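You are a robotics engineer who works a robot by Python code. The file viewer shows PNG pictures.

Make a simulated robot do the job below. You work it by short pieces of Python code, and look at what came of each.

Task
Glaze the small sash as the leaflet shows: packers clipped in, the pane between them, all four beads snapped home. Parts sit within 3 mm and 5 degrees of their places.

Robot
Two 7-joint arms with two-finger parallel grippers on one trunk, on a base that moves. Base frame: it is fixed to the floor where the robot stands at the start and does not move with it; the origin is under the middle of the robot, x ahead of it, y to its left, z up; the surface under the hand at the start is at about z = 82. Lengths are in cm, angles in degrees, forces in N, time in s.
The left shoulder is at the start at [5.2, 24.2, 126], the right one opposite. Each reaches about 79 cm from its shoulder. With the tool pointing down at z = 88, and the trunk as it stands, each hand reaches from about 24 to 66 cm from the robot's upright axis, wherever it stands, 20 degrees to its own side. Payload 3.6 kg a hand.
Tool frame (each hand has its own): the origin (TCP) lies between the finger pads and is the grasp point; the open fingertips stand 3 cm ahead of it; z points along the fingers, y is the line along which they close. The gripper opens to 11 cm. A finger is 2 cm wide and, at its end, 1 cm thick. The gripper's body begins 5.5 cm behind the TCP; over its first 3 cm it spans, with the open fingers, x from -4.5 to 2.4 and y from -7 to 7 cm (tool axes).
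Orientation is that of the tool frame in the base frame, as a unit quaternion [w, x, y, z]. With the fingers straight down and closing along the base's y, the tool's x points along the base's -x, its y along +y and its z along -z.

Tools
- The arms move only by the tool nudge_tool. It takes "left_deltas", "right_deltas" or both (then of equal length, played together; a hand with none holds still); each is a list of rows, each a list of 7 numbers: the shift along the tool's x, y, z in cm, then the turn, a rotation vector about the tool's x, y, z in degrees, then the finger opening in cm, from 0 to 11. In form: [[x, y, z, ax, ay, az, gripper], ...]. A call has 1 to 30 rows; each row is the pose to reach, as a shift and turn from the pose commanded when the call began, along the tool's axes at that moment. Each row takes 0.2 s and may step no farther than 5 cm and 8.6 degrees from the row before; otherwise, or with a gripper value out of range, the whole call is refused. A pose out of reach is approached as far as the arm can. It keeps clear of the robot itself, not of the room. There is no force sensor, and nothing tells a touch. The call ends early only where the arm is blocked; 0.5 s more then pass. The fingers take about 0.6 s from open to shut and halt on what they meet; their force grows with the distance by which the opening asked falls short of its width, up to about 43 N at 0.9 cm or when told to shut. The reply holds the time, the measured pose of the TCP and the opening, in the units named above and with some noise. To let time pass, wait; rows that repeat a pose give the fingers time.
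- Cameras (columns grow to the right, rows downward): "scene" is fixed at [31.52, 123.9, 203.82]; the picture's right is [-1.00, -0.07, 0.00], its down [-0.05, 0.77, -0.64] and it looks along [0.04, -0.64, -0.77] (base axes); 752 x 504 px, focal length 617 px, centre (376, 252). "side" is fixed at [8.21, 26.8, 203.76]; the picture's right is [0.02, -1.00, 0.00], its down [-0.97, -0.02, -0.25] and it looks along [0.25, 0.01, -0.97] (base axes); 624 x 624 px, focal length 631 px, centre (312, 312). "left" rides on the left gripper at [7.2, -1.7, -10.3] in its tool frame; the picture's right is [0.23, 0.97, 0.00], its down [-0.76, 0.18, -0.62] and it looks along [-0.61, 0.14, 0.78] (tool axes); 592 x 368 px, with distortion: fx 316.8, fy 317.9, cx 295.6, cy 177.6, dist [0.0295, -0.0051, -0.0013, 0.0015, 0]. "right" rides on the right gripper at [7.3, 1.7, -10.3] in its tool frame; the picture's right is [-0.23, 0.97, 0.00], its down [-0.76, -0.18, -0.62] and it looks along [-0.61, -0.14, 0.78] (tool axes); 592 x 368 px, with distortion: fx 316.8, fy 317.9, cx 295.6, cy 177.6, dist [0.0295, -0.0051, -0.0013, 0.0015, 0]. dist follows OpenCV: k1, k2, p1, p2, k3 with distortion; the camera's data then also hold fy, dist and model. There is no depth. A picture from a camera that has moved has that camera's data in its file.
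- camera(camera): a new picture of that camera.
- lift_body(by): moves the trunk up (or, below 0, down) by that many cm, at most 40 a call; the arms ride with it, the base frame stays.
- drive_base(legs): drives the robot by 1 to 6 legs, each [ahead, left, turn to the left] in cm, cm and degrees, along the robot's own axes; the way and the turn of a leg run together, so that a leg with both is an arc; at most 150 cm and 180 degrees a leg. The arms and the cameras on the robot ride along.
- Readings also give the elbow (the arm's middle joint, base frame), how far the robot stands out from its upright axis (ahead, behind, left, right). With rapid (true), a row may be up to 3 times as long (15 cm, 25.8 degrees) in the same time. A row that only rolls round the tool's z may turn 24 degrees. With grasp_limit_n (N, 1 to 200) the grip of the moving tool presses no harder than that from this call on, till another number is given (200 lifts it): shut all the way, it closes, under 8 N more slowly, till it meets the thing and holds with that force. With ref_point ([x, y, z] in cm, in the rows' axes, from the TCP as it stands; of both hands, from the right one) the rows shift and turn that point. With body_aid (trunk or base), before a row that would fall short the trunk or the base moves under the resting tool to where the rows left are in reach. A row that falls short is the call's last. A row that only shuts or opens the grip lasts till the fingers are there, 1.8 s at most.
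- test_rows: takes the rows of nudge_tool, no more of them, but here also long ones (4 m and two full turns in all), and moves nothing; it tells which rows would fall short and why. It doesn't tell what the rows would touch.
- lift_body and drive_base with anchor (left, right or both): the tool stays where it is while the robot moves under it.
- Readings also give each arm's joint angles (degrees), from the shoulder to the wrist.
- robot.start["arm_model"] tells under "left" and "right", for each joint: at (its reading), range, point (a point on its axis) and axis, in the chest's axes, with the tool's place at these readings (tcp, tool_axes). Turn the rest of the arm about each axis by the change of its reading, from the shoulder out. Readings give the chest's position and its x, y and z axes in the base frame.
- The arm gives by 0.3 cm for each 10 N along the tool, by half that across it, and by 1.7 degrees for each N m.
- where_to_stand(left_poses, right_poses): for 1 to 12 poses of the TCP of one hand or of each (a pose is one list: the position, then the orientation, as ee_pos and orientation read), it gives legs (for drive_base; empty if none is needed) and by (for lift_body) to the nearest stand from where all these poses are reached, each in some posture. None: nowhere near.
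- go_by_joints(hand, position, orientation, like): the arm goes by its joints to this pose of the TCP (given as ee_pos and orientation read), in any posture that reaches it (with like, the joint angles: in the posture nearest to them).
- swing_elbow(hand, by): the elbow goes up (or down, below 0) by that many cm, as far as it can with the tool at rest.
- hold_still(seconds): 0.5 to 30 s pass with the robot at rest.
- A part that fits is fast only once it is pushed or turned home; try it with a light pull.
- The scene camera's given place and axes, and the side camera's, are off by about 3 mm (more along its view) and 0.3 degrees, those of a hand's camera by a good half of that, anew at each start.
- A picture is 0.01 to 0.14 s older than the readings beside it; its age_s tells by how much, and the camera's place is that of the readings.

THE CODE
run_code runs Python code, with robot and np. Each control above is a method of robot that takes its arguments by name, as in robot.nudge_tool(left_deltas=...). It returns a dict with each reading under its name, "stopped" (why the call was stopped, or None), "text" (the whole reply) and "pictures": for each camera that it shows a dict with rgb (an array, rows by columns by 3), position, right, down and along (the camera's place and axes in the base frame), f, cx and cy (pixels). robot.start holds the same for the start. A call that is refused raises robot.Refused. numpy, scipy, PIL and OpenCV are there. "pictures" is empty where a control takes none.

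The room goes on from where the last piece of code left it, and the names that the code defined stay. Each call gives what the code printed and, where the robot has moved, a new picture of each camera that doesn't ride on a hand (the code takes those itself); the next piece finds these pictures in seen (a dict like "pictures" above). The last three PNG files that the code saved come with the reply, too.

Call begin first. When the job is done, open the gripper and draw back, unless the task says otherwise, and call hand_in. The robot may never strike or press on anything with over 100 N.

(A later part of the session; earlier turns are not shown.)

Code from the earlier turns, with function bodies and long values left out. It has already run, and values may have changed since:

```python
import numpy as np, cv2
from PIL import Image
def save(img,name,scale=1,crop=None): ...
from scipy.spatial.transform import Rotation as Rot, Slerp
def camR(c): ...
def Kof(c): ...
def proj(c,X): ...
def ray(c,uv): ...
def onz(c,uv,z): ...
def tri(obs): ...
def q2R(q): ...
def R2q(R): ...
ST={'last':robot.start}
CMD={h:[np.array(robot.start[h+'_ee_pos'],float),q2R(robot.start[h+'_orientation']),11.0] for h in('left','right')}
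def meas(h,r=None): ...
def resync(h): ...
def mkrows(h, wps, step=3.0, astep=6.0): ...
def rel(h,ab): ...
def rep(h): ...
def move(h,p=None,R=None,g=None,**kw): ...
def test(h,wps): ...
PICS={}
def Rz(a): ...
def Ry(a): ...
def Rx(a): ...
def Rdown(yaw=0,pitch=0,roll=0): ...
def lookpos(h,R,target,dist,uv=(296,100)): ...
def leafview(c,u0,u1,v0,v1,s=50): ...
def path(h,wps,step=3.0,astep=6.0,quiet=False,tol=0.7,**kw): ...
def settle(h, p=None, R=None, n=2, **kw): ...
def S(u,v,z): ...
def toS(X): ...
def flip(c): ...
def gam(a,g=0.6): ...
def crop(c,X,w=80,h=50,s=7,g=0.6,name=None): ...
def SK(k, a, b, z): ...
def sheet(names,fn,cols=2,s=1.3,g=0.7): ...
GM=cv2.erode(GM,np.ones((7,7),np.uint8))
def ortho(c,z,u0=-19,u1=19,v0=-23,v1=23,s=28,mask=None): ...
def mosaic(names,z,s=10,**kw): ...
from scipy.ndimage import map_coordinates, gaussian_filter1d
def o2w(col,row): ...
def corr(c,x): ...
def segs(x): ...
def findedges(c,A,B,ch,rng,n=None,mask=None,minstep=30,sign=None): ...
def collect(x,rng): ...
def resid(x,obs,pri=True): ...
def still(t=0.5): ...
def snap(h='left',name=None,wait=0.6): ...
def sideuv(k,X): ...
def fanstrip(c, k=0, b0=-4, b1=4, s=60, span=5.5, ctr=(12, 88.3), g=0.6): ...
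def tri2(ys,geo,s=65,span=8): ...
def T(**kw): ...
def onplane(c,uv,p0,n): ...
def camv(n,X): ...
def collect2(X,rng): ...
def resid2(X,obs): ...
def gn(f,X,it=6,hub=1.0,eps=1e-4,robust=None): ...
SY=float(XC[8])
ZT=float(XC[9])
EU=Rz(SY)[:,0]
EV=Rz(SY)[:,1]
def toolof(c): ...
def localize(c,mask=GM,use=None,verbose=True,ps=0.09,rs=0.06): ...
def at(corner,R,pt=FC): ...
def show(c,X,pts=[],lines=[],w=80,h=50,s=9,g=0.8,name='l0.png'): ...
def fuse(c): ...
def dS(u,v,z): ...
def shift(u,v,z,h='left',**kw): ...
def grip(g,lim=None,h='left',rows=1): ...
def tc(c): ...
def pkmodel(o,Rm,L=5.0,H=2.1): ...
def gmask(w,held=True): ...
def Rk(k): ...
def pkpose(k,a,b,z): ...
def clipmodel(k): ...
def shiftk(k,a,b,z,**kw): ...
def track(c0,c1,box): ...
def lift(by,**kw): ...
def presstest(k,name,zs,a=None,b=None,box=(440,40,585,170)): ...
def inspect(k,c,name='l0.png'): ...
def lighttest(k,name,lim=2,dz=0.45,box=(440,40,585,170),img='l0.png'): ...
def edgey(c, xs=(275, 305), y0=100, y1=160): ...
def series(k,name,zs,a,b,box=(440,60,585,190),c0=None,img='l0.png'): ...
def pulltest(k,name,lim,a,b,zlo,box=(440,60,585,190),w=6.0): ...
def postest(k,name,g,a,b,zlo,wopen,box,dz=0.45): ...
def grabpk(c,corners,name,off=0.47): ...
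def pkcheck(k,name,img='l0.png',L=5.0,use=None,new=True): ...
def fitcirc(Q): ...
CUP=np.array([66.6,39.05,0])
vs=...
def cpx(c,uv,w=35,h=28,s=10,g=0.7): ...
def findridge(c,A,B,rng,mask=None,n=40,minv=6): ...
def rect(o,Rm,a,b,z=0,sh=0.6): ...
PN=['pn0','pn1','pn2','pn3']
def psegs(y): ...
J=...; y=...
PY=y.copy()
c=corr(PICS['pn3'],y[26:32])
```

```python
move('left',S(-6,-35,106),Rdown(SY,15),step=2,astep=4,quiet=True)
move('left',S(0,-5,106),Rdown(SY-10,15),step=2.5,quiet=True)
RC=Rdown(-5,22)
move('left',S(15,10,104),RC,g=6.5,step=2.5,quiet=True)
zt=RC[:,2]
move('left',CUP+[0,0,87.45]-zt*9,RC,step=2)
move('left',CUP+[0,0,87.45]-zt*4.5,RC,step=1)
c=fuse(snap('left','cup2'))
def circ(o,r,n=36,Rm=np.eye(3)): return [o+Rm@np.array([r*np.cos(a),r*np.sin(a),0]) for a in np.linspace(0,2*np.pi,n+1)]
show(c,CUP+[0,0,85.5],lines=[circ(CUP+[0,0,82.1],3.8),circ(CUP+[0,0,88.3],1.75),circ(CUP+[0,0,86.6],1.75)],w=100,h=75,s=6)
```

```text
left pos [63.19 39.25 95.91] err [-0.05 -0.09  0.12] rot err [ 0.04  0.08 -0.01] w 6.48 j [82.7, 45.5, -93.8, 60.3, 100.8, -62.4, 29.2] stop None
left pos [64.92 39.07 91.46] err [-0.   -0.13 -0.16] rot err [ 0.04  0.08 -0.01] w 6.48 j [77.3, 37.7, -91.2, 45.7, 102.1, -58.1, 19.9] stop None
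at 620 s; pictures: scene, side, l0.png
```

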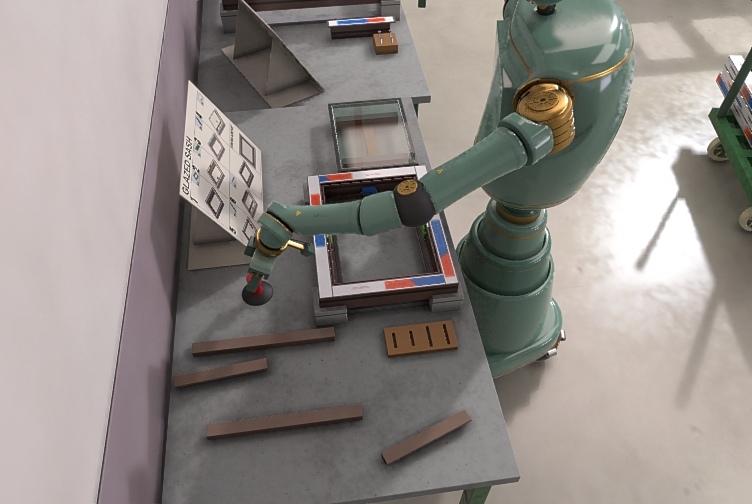

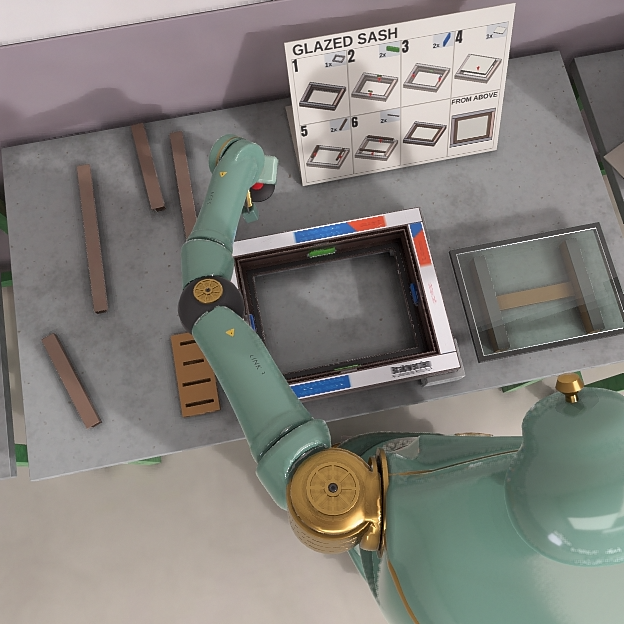

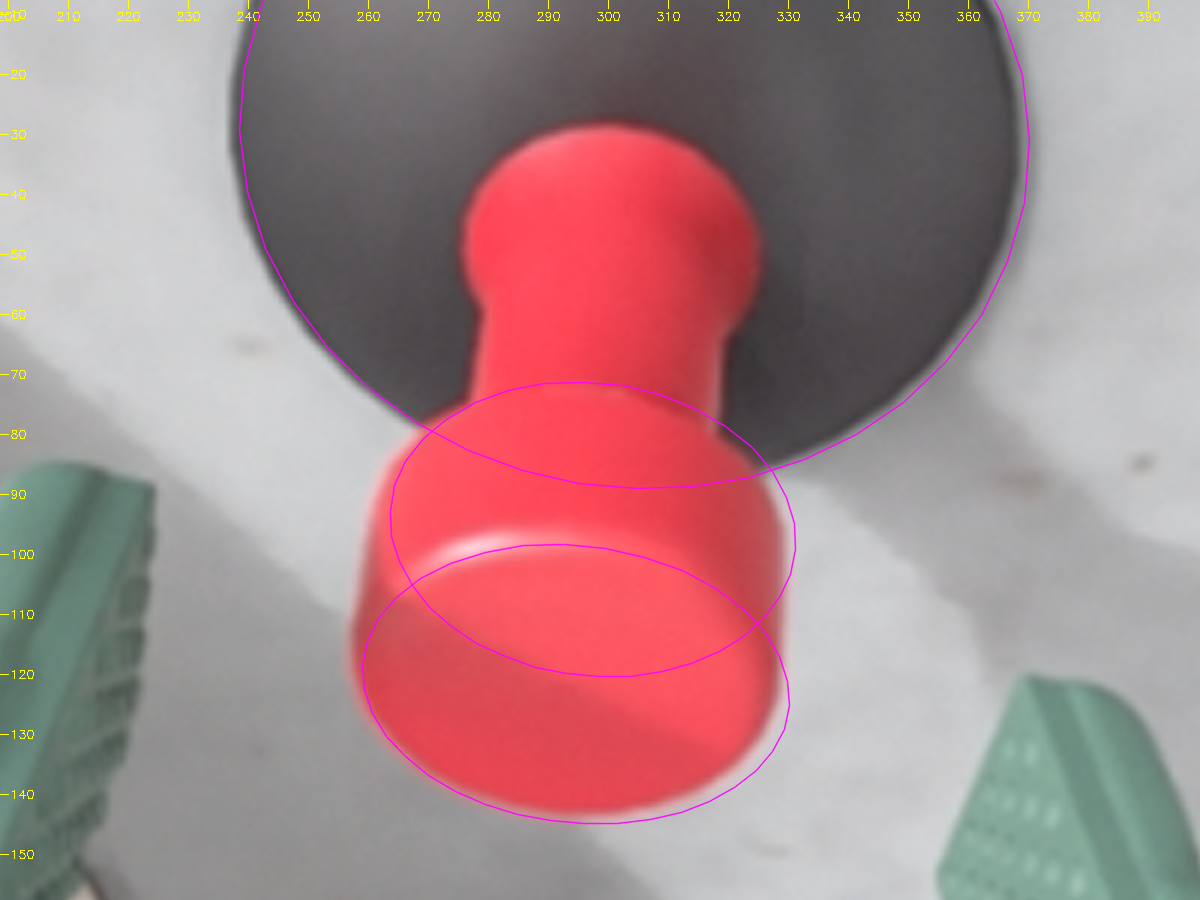

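```python
CG=CUP+[-0.05,0.0,87.45]
move('left',CG,RC,step=0.7)
grip(0,10); grip(0,200)
c=fuse(snap('left','cup3')); p,R=toolof(c); print(p)
move('left',CG+[0,0,0.4],RC,step=0.2); c1=snap('left','cup4'); print(track(c,c1,(20,10,180,90)))
move('left',CG+[0,0,1.0],RC,step=0.2); c2=snap('left','cup5'); print(track(c,c2,(20,10,180,90)))
sheet(['cup3','cup5'],'l0.png',s=1.35,g=0.9)
```

```text
left pos [66.46 38.96 87.43] err [-0.09 -0.09 -0.02] rot err [ 0.04  0.08 -0.01] w 6.48 j [73.4, 23.5, -87.3, 17.8, 110.1, -55.8, 0.7] stop None
width 3.52 None
width 3.47 None
[66.47 39.19 87.45]
left pos [66.6  39.04 87.76] err [ 0.05 -0.01 -0.09] rot err [0.03 0.19 0.1 ] w 3.47 j [73.7, 24.6, -86.3, 20.2, 108.1, -56.6, 3.0] stop None
[ 6.19 -5.86]
left pos [66.57 38.94 88.39] err [ 0.02 -0.11 -0.06] rot err [0.03 0.19 0.1 ] w 3.47 j [74.2, 26.2, -86.9, 23.5, 107.3, -57.0, 5.4] stop None
[ 10.85 -13.66]
at 628 s; pictures: scene, side, l0.png
```

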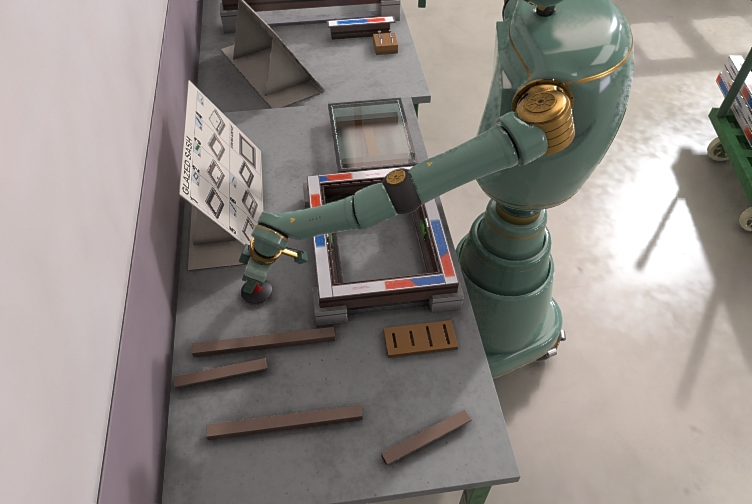

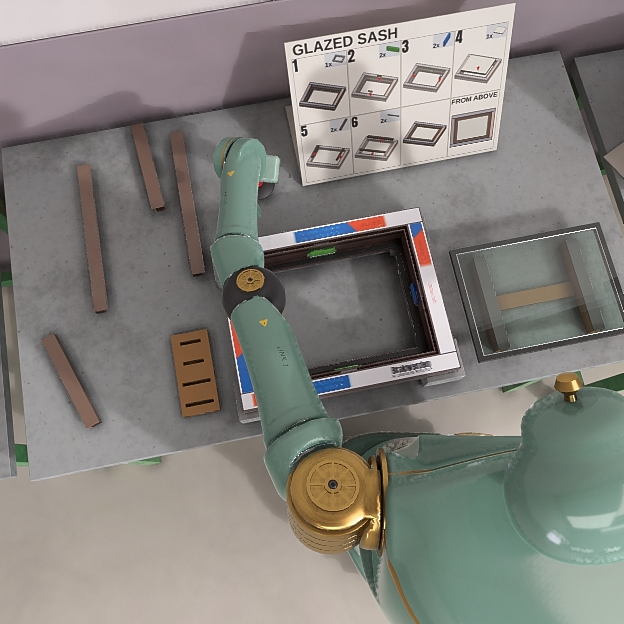

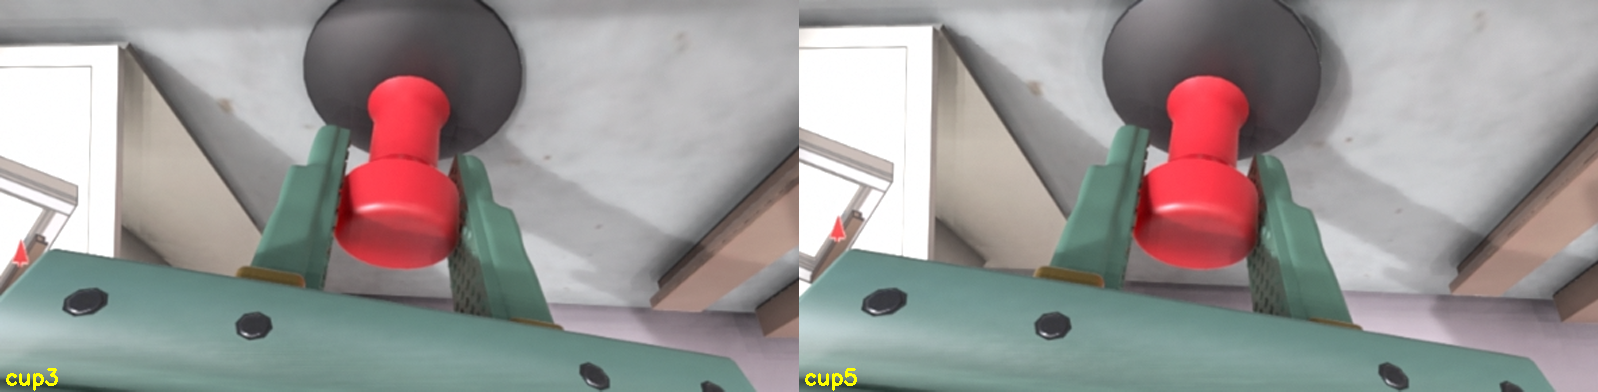

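```python
path('left',[(CG+[-0.5,0,4],RC,None),(CG+[-4,0,14],RC,None),(S(10,5,103),RC,None)],step=1.5)
c=snap('left','cup6')
Rw=RC.T  # world axes in tool at grasp
def cupfit(c,o0,Rw,verbose=True):
    t=tc(c); 
    def model(x):
        Rm=Rw@Rot.from_rotvec(np.radians([x[3],x[4],0])).as_matrix(); o=o0+Rw@x[:3]; return o,Rm
    x=np.zeros(5); img=c['rgb'].astype(float); gray=img.mean(-1); red=img[...,0]-img[...,1]
    for rng in(6,2):
        o,Rm=model(x); ob=[]
        for (z,r,im,angs) in((0.1,3.8,gray,np.r_[55:125:7,235:305:7]),(6.3,1.75,red,np.r_[-50:51:8])):
            for a in np.radians(angs+(-5)):
                v=np.array([r*np.cos(a),r*np.sin(a),z]); q=proj(t,o+Rm@v)[0]; q2=proj(t,o+Rm@np.array([r*np.cos(a+.01),r*np.sin(a+.01),z]))[0]
                d=(q2-q)/np.linalg.norm(q2-q); nn=np.array([-d[1],d[0]]); s=np.arange(-rng-2,rng+2.01,.25)
                if q[1]<5: continue
                pr=map_coordinates(im,[q[1]+s*nn[1],q[0]+s*nn[0]],order=1,mode='nearest'); g=np.abs(gaussian_filter1d(pr,2,order=1,mode='nearest')); i=np.argmax(g[8:-8])+8
                ob.append((v,q+s[i]*nn,nn))
        def f(x):
            o,Rm=model(x); return np.r_[[(proj(t,o+Rm@v)[0]-q)@nn/0.4 for v,q,nn in ob],x[:3]/0.3,x[3:]/3]
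        x,r,J=gn(f,x,it=4,robust=len(ob))
    if verbose: print('cup',x,np.median(np.abs(r[:len(ob)]))*.4)
    return model(x)
CUo,CUR=cupfit(c,Rw@np.array([0,0,-5.45]),Rw); print(CUo)
show(tc(c),CUo+CUR@[0,0,3.5],lines=[circ(CUo+CUR@[0,0,z],r,Rm=CUR) for z,r in((0.1,3.8),(6.3,1.75),(4.6,1.75))],w=100,h=105,s=5)
RG=Rdown(SY,22)
PC=S(PY[0],PY[1],0)
def cuppose(X,R): return np.array(X)-R@CUo
test('left',[(S(0,-10,104),RG,None),(cuppose(PC+[0,0,97],RG),RG,None),(cuppose(PC+[0,0,86.5],RG),RG,None)])
```

```text
left pos [ 47.36  29.51 103.01] err [ 0.   -0.19  0.01] rot err [0.02 0.08 0.1 ] w 3.47 j [94.8, 64.9, -99.9, 117.9, 90.1, -79.4, 76.0] stop None
cup [ 0.13 -0.01 -0.05 -0.34 -0.78] 0.1485960625656024
[1.94 0.   5.15]
every row is in reach
at 634 s; pictures: scene, side, l0.png
```

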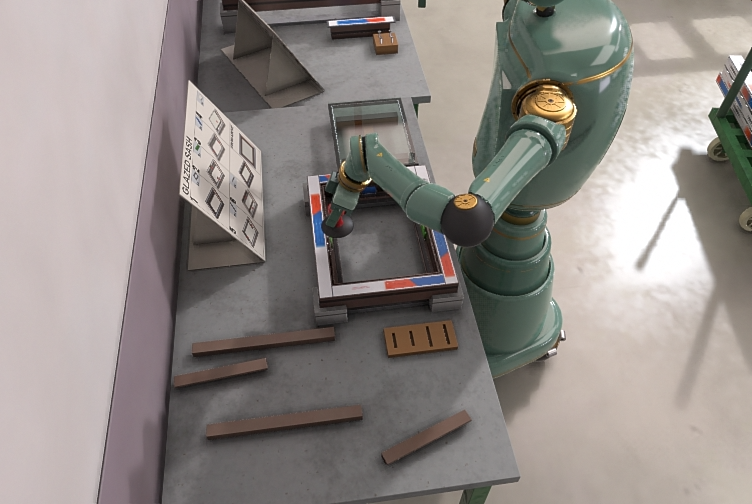

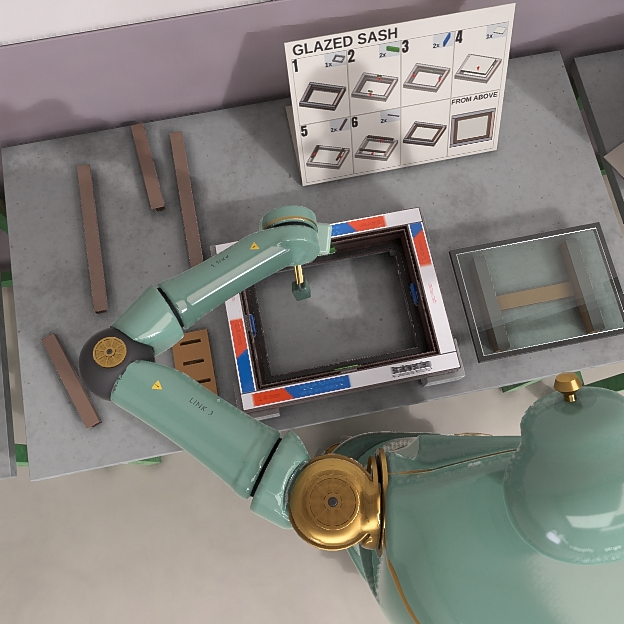

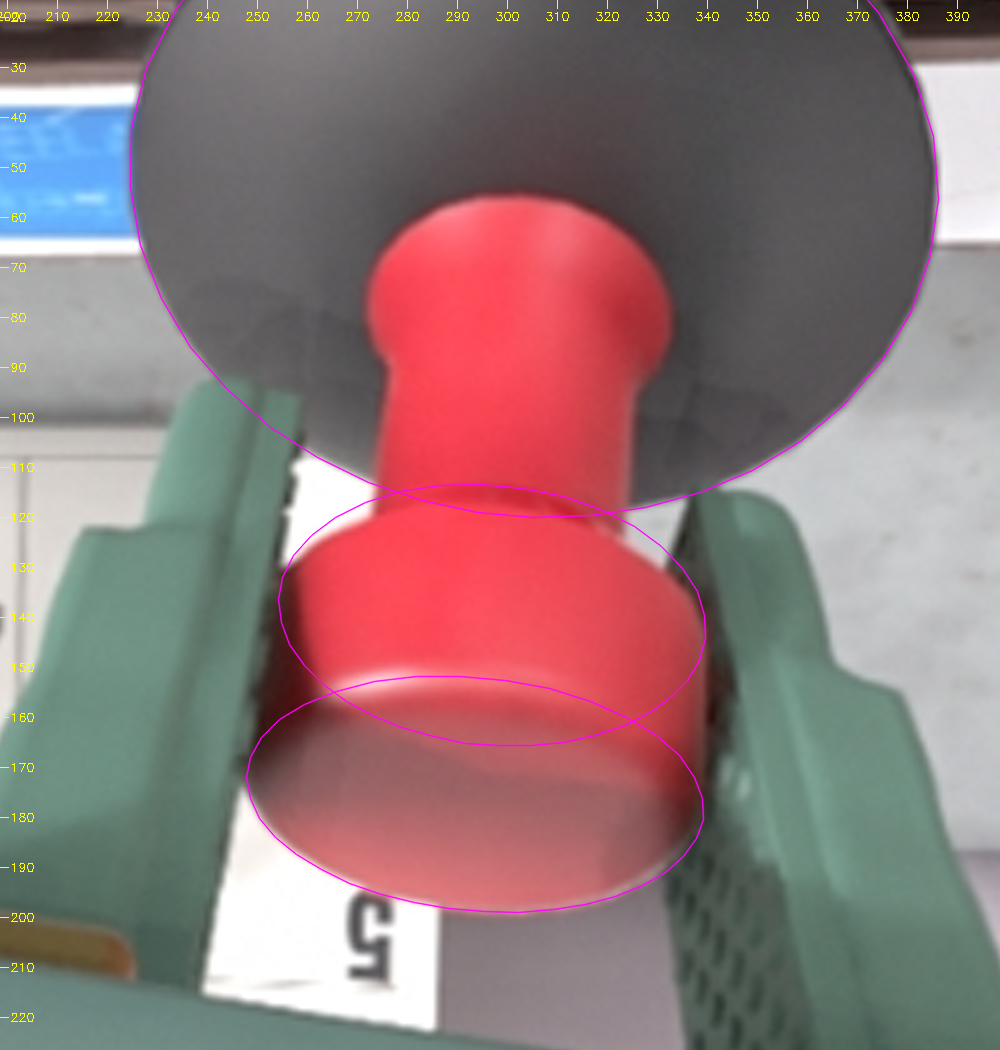

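```python
import inspect as _insp
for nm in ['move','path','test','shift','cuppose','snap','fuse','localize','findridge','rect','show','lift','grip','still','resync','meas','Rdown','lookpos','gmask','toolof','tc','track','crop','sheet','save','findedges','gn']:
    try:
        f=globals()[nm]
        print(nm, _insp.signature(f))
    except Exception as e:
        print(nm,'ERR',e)
print(CMD)
print(PY)
print(CUo, CUR)
c=snap('left','c0')
save(c['rgb'],'c0.png') if False else None
from PIL import Image
Image.fromarray(c['rgb']).save('c0.png')
```

```text
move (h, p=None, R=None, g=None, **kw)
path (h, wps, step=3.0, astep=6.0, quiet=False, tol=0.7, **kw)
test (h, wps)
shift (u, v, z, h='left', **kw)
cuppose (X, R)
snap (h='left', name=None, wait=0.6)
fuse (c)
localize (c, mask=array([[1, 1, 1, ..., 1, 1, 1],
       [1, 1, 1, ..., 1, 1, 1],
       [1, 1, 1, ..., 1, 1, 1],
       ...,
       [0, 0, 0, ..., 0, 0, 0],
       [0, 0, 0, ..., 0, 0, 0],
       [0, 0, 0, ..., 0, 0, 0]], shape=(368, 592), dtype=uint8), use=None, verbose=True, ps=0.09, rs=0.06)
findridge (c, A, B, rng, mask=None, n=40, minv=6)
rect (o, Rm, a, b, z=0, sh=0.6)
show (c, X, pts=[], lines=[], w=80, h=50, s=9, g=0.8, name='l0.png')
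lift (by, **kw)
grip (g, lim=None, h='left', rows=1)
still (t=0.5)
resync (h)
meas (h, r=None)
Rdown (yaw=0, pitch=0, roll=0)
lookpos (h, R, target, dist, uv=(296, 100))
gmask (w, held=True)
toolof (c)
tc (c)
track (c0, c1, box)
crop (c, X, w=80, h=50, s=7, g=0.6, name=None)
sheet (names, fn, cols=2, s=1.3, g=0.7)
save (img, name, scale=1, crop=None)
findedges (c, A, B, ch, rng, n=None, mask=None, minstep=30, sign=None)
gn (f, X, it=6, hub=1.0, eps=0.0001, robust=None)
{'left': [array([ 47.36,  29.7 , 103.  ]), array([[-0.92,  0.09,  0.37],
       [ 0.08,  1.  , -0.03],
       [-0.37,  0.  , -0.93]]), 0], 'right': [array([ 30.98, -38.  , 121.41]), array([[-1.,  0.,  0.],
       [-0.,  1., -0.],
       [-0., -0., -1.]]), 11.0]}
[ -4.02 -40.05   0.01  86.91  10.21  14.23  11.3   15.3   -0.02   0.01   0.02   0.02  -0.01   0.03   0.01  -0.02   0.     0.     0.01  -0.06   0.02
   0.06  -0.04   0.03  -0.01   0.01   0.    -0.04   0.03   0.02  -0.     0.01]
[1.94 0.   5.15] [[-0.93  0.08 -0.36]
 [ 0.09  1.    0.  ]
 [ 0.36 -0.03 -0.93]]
at 635 s; pictures: scene, side, c0.png
```

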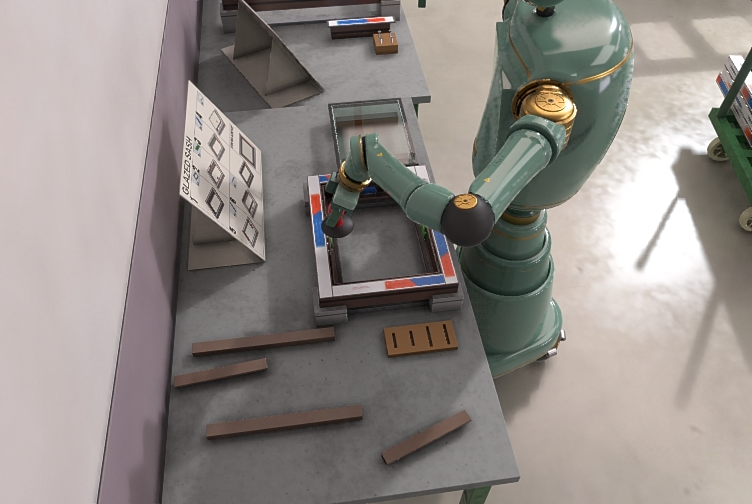

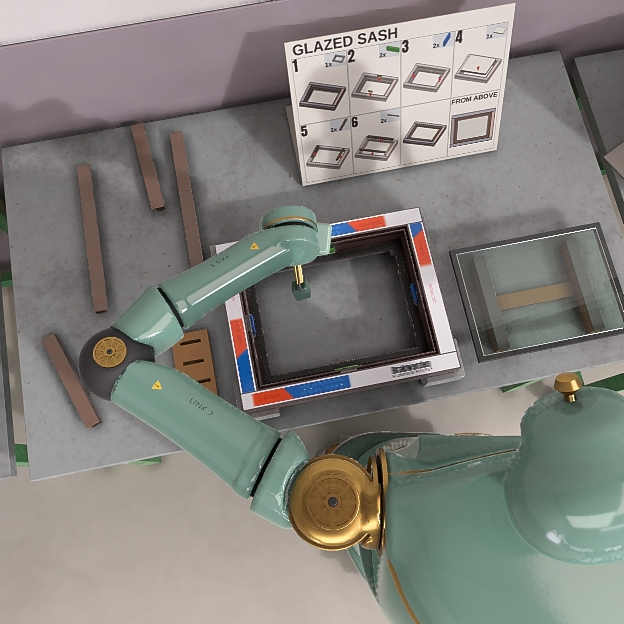

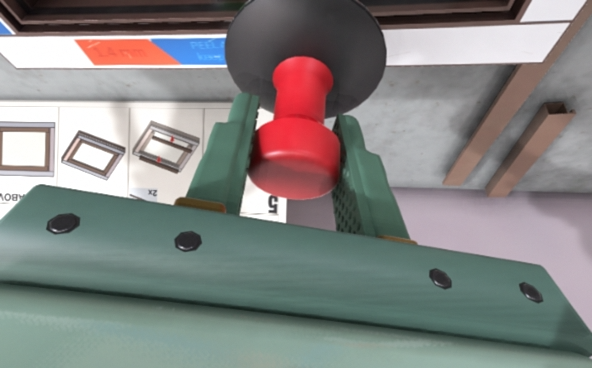

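```python
print(PC, cuppose(PC+np.array([0,0,97.]),RG))
p1=cuppose(PC+np.array([0,0,97.]),RG)
r=path('left',[(S(0,-10,104),RG,0),(p1,RG,0)])
c=snap('left','pc1')
Image.fromarray(c['rgb']).save('c0.png')
print(ST['last']['text'][:1500])
```

```text
[ 43.4  -17.31   0.  ] [ 43.27 -17.35 102.5 ]
left pos [ 43.32 -17.32 102.83] err [0.05 0.03 0.33] rot err [-0.26  0.28  0.12] w 3.47 j [94.6, -22.7, -101.7, 66.2, 104.2, -101.1, 135.5] stop None
time_s: 639.3
left_ee_pos: [43.32, -17.36, 102.84]
left_orientation: [0.187, -0.108, 0.976, 0.019]
left_width: 3.47
left_joint angles: [94.6, -22.7, -101.7, 66.2, 104.2, -101.1, 135.5]
left_elbow: [32.89, 9.88, 125.4]
right_ee_pos: [30.99, -38.04, 121.4]
right_orientation: [0.001, 0.0, 1.0, -0.001]
right_width: 11.01
right_joint angles: [165.9, 82.3, -135.0, 126.1, 161.5, -134.4, 93.2]
right_elbow: [8.84, -54.96, 131.57]
trunk travel left (down, up): [-37.7, 38.6]
robot x, y, heading: [-0.53, 0.0, 0.2]
stands out: [45.9, 28.5, 31.1, 61.8]
chest position: [3.16, -0.1, 126.45]
chest axes: [[0.9962, 0.0, -0.0868], [0.0, 1.0, 0.0004], [0.0868, -0.0004, 0.9962]]
at 639 s; pictures: scene, side, c0.png
```

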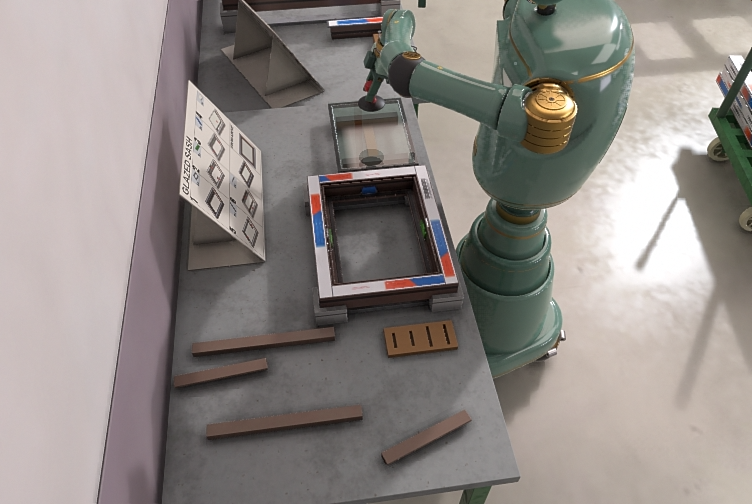

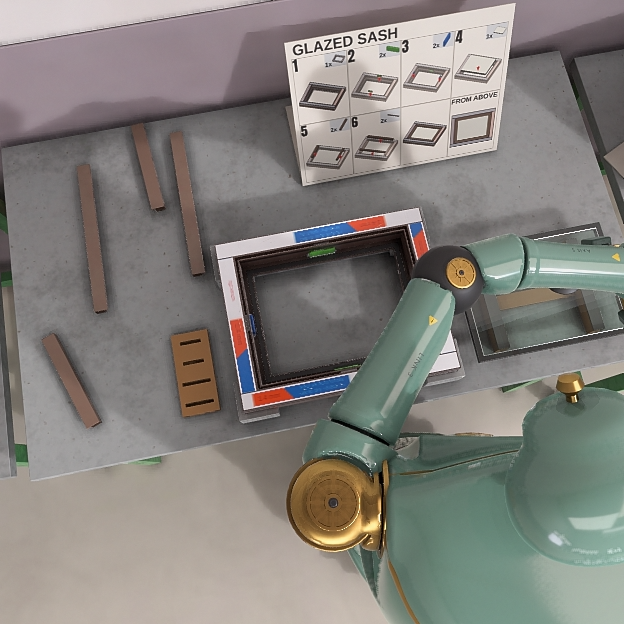

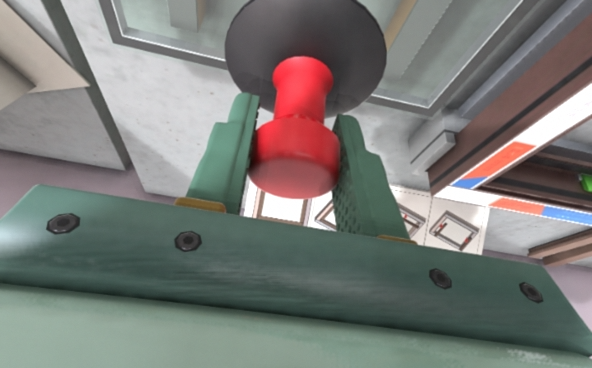

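```python
print(robot.start['text'][:1200])
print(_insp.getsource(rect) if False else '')
import cv2
def overlay(c, lines, name, s=2, g=0.8, pts=[]):
    im=(255*(c['rgb']/255.)**g).astype(np.uint8)
    im=cv2.resize(im,None,fx=s,fy=s,interpolation=cv2.INTER_CUBIC)
    for A,B in lines:
        for t in np.linspace(0,1,40):
            X=A+(B-A)*t
            if np.dot(X-np.array(c['position']),c['along'])<1: continue
            uv=proj(c,X)
            if np.all(np.abs(uv)<3000):
                cv2.circle(im,(int(round((uv[0]+.5)*s-.5)),int(round((uv[1]+.5)*s-.5))),1,(255,255,0),-1)
    for X in pts:
        uv=proj(c,X); cv2.circle(im,(int(round((uv[0]+.5)*s-.5)),int(round((uv[1]+.5)*s-.5))),3,(0,255,255),1)
    Image.fromarray(im).save(name)
def rectS(u,v,a,b,z):
    P=[S(u+a,v+b,z),S(u+a,v-b,z),S(u-a,v-b,z),S(u-a,v+b,z)]
    return [(P[i],P[(i+1)%4]) for i in range(4)]
overlay(c,rectS(-4.02,-40.05,10.21,14.23,86.91)+rectS(-4.02,-40.05,11.3,15.3,87.3)+rectS(0,0,13,17,ZT)+rectS(0,0,16,20,ZT),'c0.png')
print(rect(np.array([0,0,0.]),np.eye(3),10,14))
```

```text
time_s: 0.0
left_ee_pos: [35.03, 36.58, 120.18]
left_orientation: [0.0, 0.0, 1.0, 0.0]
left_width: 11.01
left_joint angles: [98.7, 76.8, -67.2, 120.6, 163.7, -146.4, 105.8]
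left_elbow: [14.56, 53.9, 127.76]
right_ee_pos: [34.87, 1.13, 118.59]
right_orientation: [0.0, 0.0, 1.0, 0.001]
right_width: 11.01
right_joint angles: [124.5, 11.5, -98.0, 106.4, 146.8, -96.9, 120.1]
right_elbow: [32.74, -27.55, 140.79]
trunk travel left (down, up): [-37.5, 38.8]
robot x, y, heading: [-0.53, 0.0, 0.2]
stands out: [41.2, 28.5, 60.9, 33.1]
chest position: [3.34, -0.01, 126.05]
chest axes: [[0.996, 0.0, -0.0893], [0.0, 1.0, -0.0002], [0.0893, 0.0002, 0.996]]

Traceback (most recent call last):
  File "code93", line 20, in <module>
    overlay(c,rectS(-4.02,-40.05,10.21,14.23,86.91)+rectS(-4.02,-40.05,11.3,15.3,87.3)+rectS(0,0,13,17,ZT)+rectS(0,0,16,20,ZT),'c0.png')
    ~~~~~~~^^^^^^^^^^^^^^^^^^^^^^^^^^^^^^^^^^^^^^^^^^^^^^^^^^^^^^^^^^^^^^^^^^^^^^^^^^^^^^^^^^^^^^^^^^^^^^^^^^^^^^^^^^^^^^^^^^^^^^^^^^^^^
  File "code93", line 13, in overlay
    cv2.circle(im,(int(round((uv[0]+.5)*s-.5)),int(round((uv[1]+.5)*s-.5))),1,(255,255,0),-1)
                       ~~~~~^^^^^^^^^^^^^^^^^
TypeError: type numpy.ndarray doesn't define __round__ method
at 639 s; pictures: none, as the robot has not moved
```

```python
def overlay(c, lines, name, s=2, g=0.8, pts=[], n=40):
    im=(255*(c['rgb']/255.)**g).astype(np.uint8)
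    im=cv2.resize(im,None,fx=s,fy=s,interpolation=cv2.INTER_CUBIC)
    def P(X):
        d=X-np.array(c['position'])
        if np.dot(d,c['along'])<0.45*np.linalg.norm(d): return None
        uv=np.array(proj(c,X)).reshape(-1)
        return (int(round((uv[0]+.5)*s-.5)),int(round((uv[1]+.5)*s-.5)))
    for A,B in lines:
        for t in np.linspace(0,1,n):
            q=P(A+(B-A)*t)
            if q: cv2.circle(im,q,1,(255,255,0),-1)
    for X in pts:
        q=P(X)
        if q: cv2.circle(im,q,3,(0,255,255),1)
    Image.fromarray(im).save(name)
overlay(c,rectS(-4.02,-40.05,10.21,14.23,86.91)+rectS(-4.02,-40.05,11.3,15.3,87.3)+rectS(0,0,13,17,ZT)+rectS(0,0,16,20,ZT),'c0.png')
print(rect(np.array([0,0,0.]),np.eye(3),10,14))
print(c.keys())
```

```text
[(array([ 10. , -13.4,   0. ]), array([10. , 13.4,  0. ])), (array([-10. ,  13.4,   0. ]), array([-10. , -13.4,   0. ])), (array([ 9.4, 14. ,  0. ]), array([-9.4, 14. ,  0. ])), (array([ -9.4, -14. ,   0. ]), array([  9.4, -14. ,   0. ]))]
dict_keys(['position', 'right', 'down', 'along', 'f', 'cx', 'cy', 'fy', 'dist', 'model', 'age_s', 'rgb', 'raw', 'tool'])
at 639 s; pictures: c0.png
```

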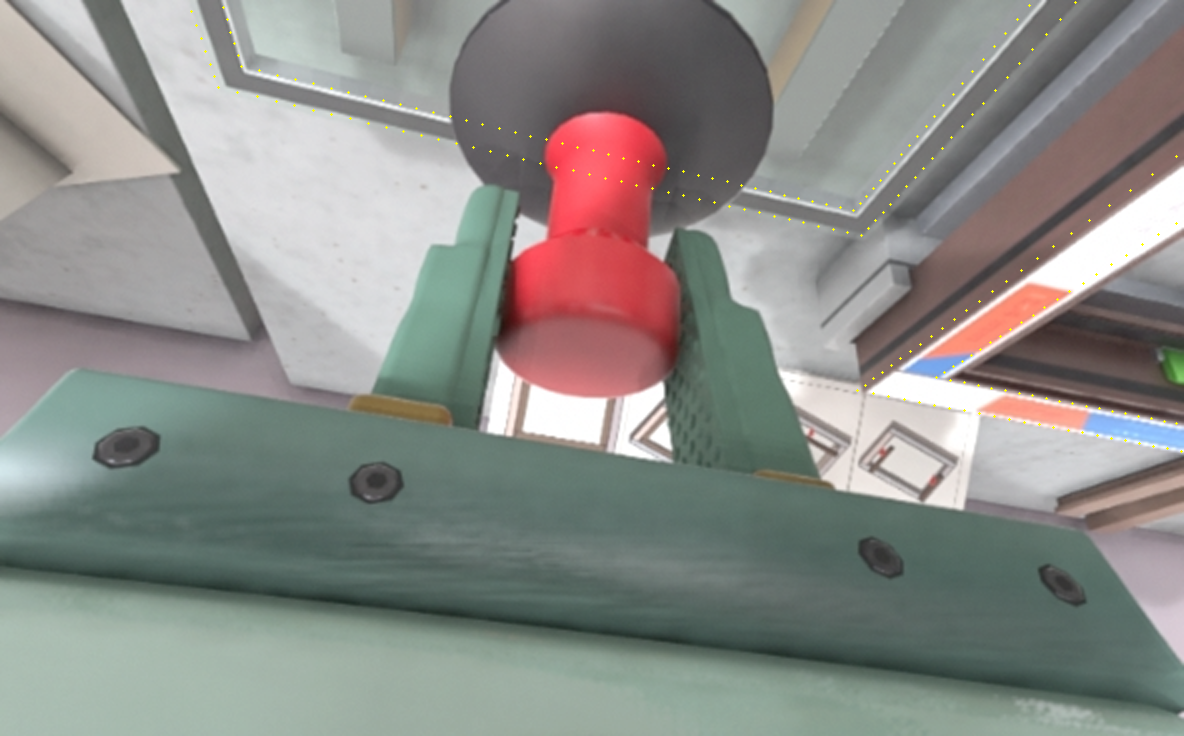

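```python
def cupat(r=None):
    r=r or ST['last']
    p,R=meas('left',r)[:2]
    return p+R@CUo,R
for z in [92,89,88.0,87.6,87.3,87.0,86.7]:
    r=move('left',cuppose(PC+np.array([0,0,z]),RG),RG,0,tol=1.5,quiet=True)
    X,R=cupat()
    print(z, toS(X), 'dz',round(X[2]-z,2), ST['last']['left_width'], ST['last']['stopped'], ST['last']['chest position'])
c=snap('left','pc2')
overlay(c,rectS(-4.02,-40.05,10.21,14.23,86.91)+rectS(-4.02,-40.05,11.3,15.3,87.3)+rectS(0,0,13,17,ZT)+rectS(0,0,16,20,ZT),'c0.png')
```

```text
92 [ -3.81 -40.25  91.94] dz -0.06 3.47 None [3.12, -0.08, 126.49]
89 [ -4.06 -40.36  88.99] dz -0.01 3.47 None [3.06, -0.11, 126.11]
88.0 [ -4.04 -40.3   87.97] dz -0.03 3.47 None [3.07, -0.12, 126.12]
87.6 [ -3.97 -40.13  87.58] dz -0.02 3.47 None [3.07, -0.11, 126.12]
87.3 [ -3.89 -40.16  87.29] dz -0.01 3.47 None [3.07, -0.11, 126.12]
87.0 [ -3.89 -40.16  87.29] dz 0.29 3.47 None [3.04, -0.07, 126.13]
86.7 [ -3.9  -40.16  87.3 ] dz 0.6 3.47 None [3.21, -0.06, 126.1]
at 644 s; pictures: scene, side, c0.png
```

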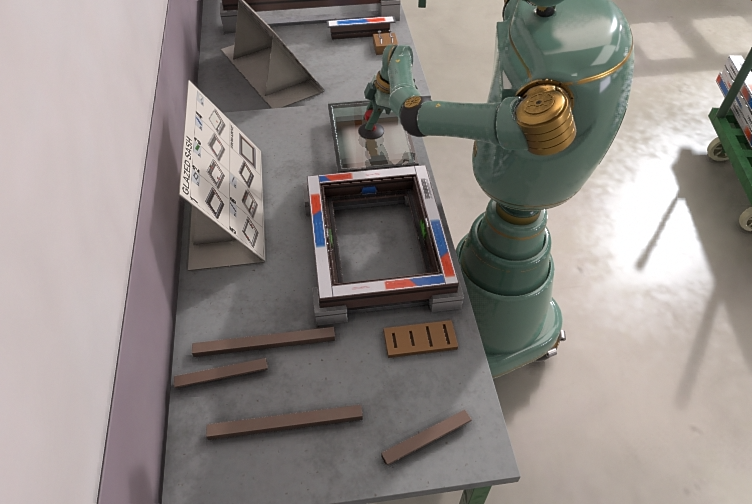

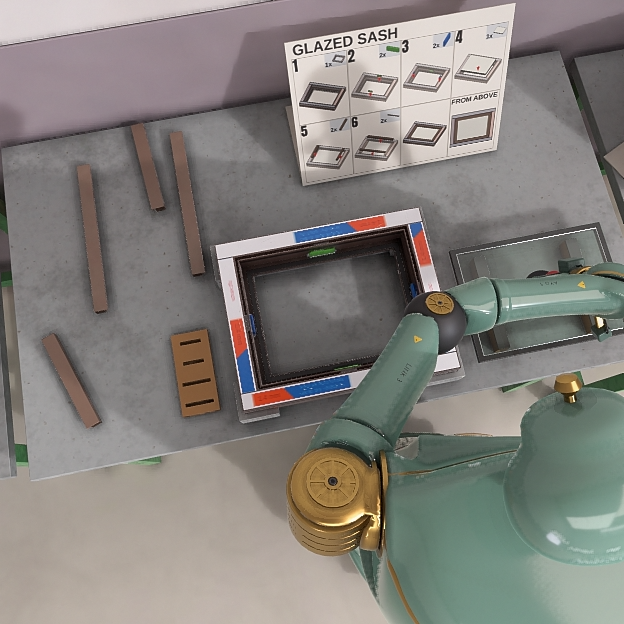

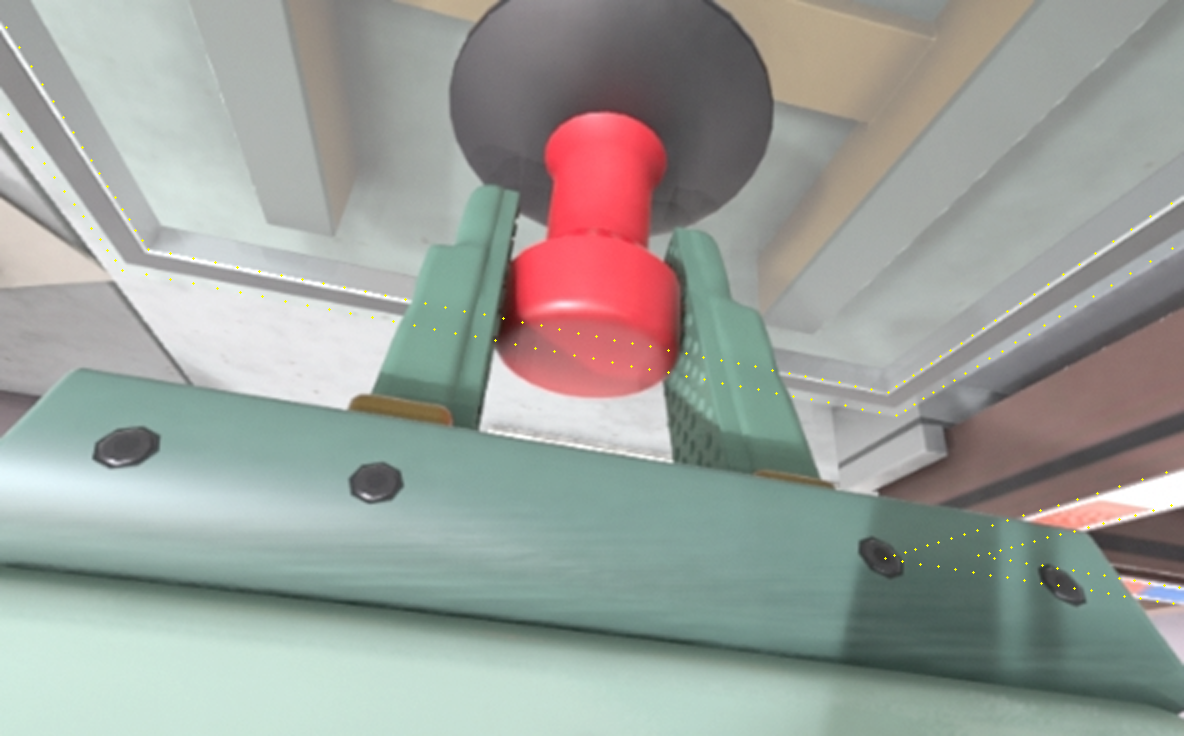

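```python
still(1.0)
for z in [87.3,87.6,87.9,88.2,88.8]:
    r=move('left',cuppose(PC+np.array([0,0,z]),RG),RG,0,tol=1.5,quiet=True)
    X,R=cupat()
    print(z, toS(X), 'dz',round(X[2]-z,2), ST['last']['left_width'], ST['last']['stopped'])
c=snap('left','pc3')
overlay(c,rectS(-4.02,-40.05,10.21,14.23,86.91)+rectS(-4.02,-40.05,11.3,15.3,87.3)+rectS(0,0,13,17,ZT)+rectS(0,0,16,20,ZT),'c0.png')
```

```text
87.3 [ -3.9  -40.17  87.3 ] dz -0.0 3.47 None
87.6 [ -3.89 -40.17  87.31] dz -0.29 3.47 None
87.9 [ -3.78 -40.14  87.69] dz -0.21 3.47 None
88.2 [ -3.86 -40.23  87.94] dz -0.26 3.47 None
88.8 [ -3.92 -40.21  88.9 ] dz 0.1 3.47 None
at 649 s; pictures: scene, side, c0.png
```

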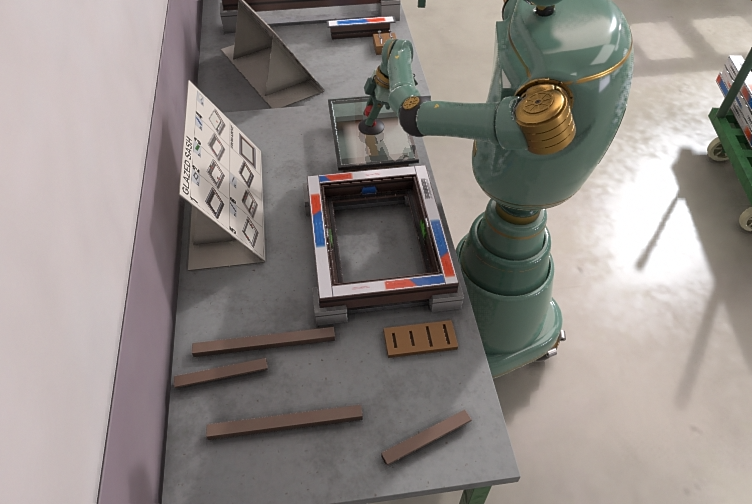

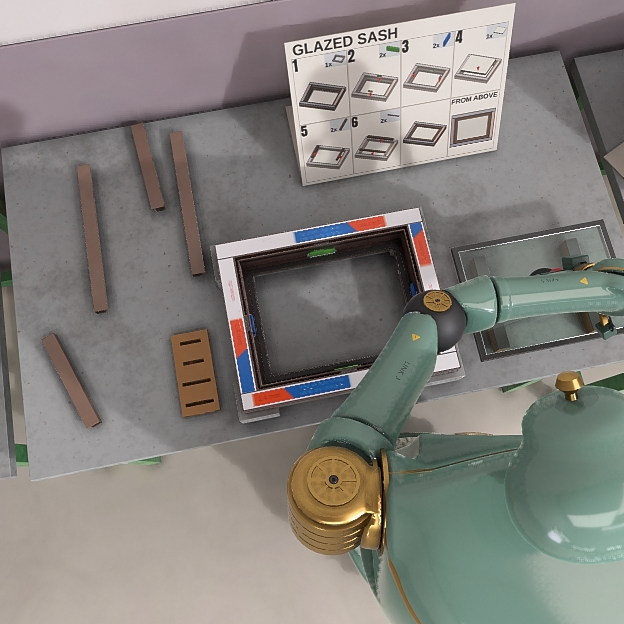

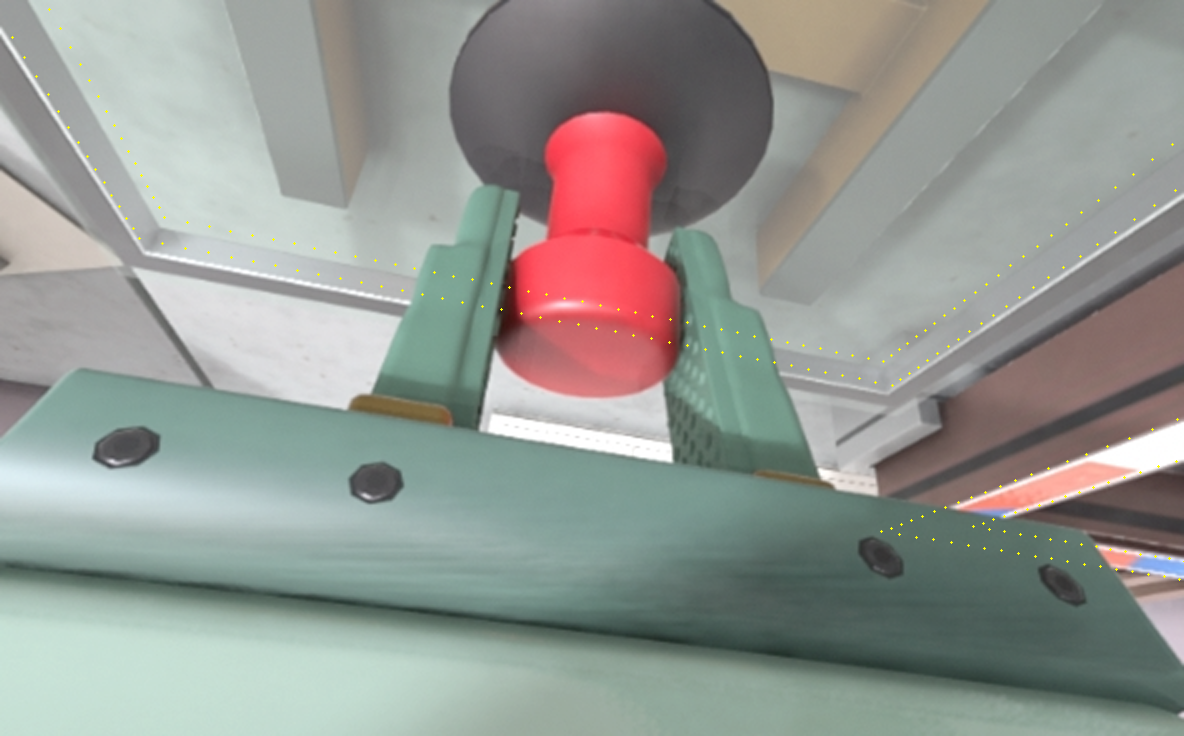

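```python
r=path('left',[(cuppose(PC+np.array([0,0,97.]),RG),RG,0)],step=1.0,tol=1.5)
c=snap('left','pc4',wait=0.3)
r=path('left',[(cuppose(S(-3,-35,97.5),RG),RG,0)],step=1.0,tol=1.5)
r=path('left',[(cuppose(S(-0.3,-4,97.5),RG),RG,0)],step=2.0,tol=1.5)
r=path('left',[(cuppose(S(0.12,-0.12,97),RG),RG,0)],step=1.0,tol=1.5)
X,R=cupat(); print(toS(X))
c=snap('left','pc5')
overlay(c,rectS(0,0,10.21,14.23,96.6)+rectS(0,0,13,17,ZT)+rectS(0,0,16,20,ZT),'c0.png')
```

```text
left pos [ 43.6  -17.4  102.57] err [ 0.33 -0.05  0.07] rot err [-0.02  0.19  0.16] w 3.47 j [76.8, -22.5, -81.1, 65.8, 89.0, -123.8, 138.2] stop None
Traceback (most recent call last):
  File "code97", line 2, in <module>
    c=snap('left','pc4',wait=0.3)
  File "code16", line 6, in snap
    if wait: still(wait)
             ~~~~~^^^^^^
  File "code16", line 4, in still
    ST['last']=robot.hold_still(seconds=t)
               ~~~~~~~~~~~~~~~~^^^^^^^^^^^
Refused: 0.3 is not a number from 0.5 to 30
at 651 s; pictures: scene, side
```

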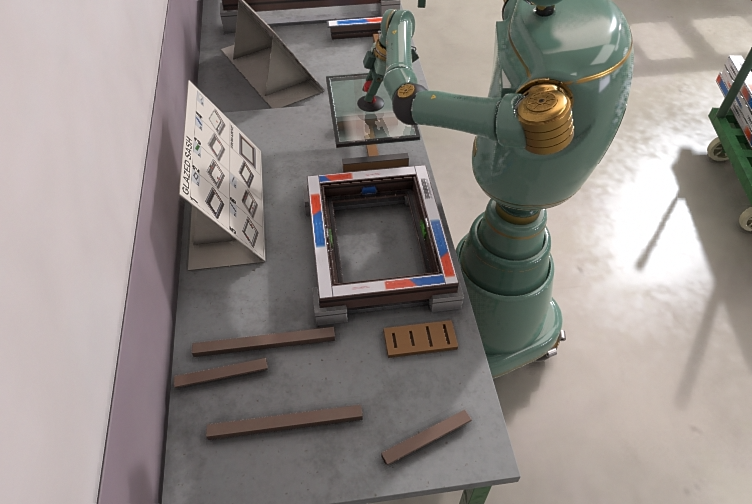

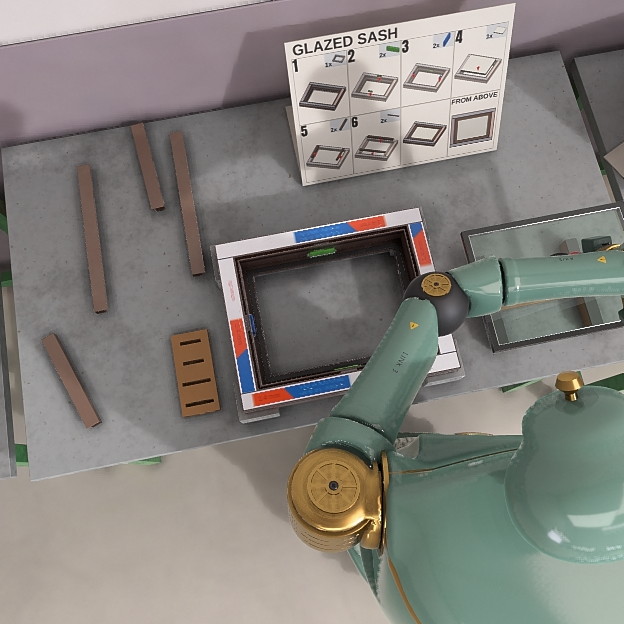

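```python
c=snap('left','pc4',wait=0.5)
r=path('left',[(cuppose(S(-2,-33,97.5),RG),RG,0),(cuppose(S(0,-5,97.5),RG),RG,0)],step=1.6,tol=1.5)
r=path('left',[(cuppose(S(0.12,-0.12,97),RG),RG,0)],step=1.0,tol=1.5)
X,R=cupat(); print(toS(X))
c=snap('left','pc5')
overlay(c,rectS(0,0,10.21,14.23,96.6)+rectS(0,0,13,17,ZT)+rectS(0,0,16,20,ZT),'c0.png')
```

```text
left pos [ 39.8   17.75 103.02] err [0.17 0.   0.02] rot err [-0.02  0.19  0.16] w 3.47 j [70.8, 45.4, -75.9, 133.4, 97.5, -125.9, 137.9] stop None
left pos [ 38.9   22.48 102.51] err [ 0.21 -0.06  0.01] rot err [-0.13  0.18  0.14] w 3.47 j [66.2, 55.9, -72.2, 137.2, 92.8, -119.2, 128.3] stop None
[ 0.29 -0.23 97.01]
at 659 s; pictures: scene, side, c0.png
```

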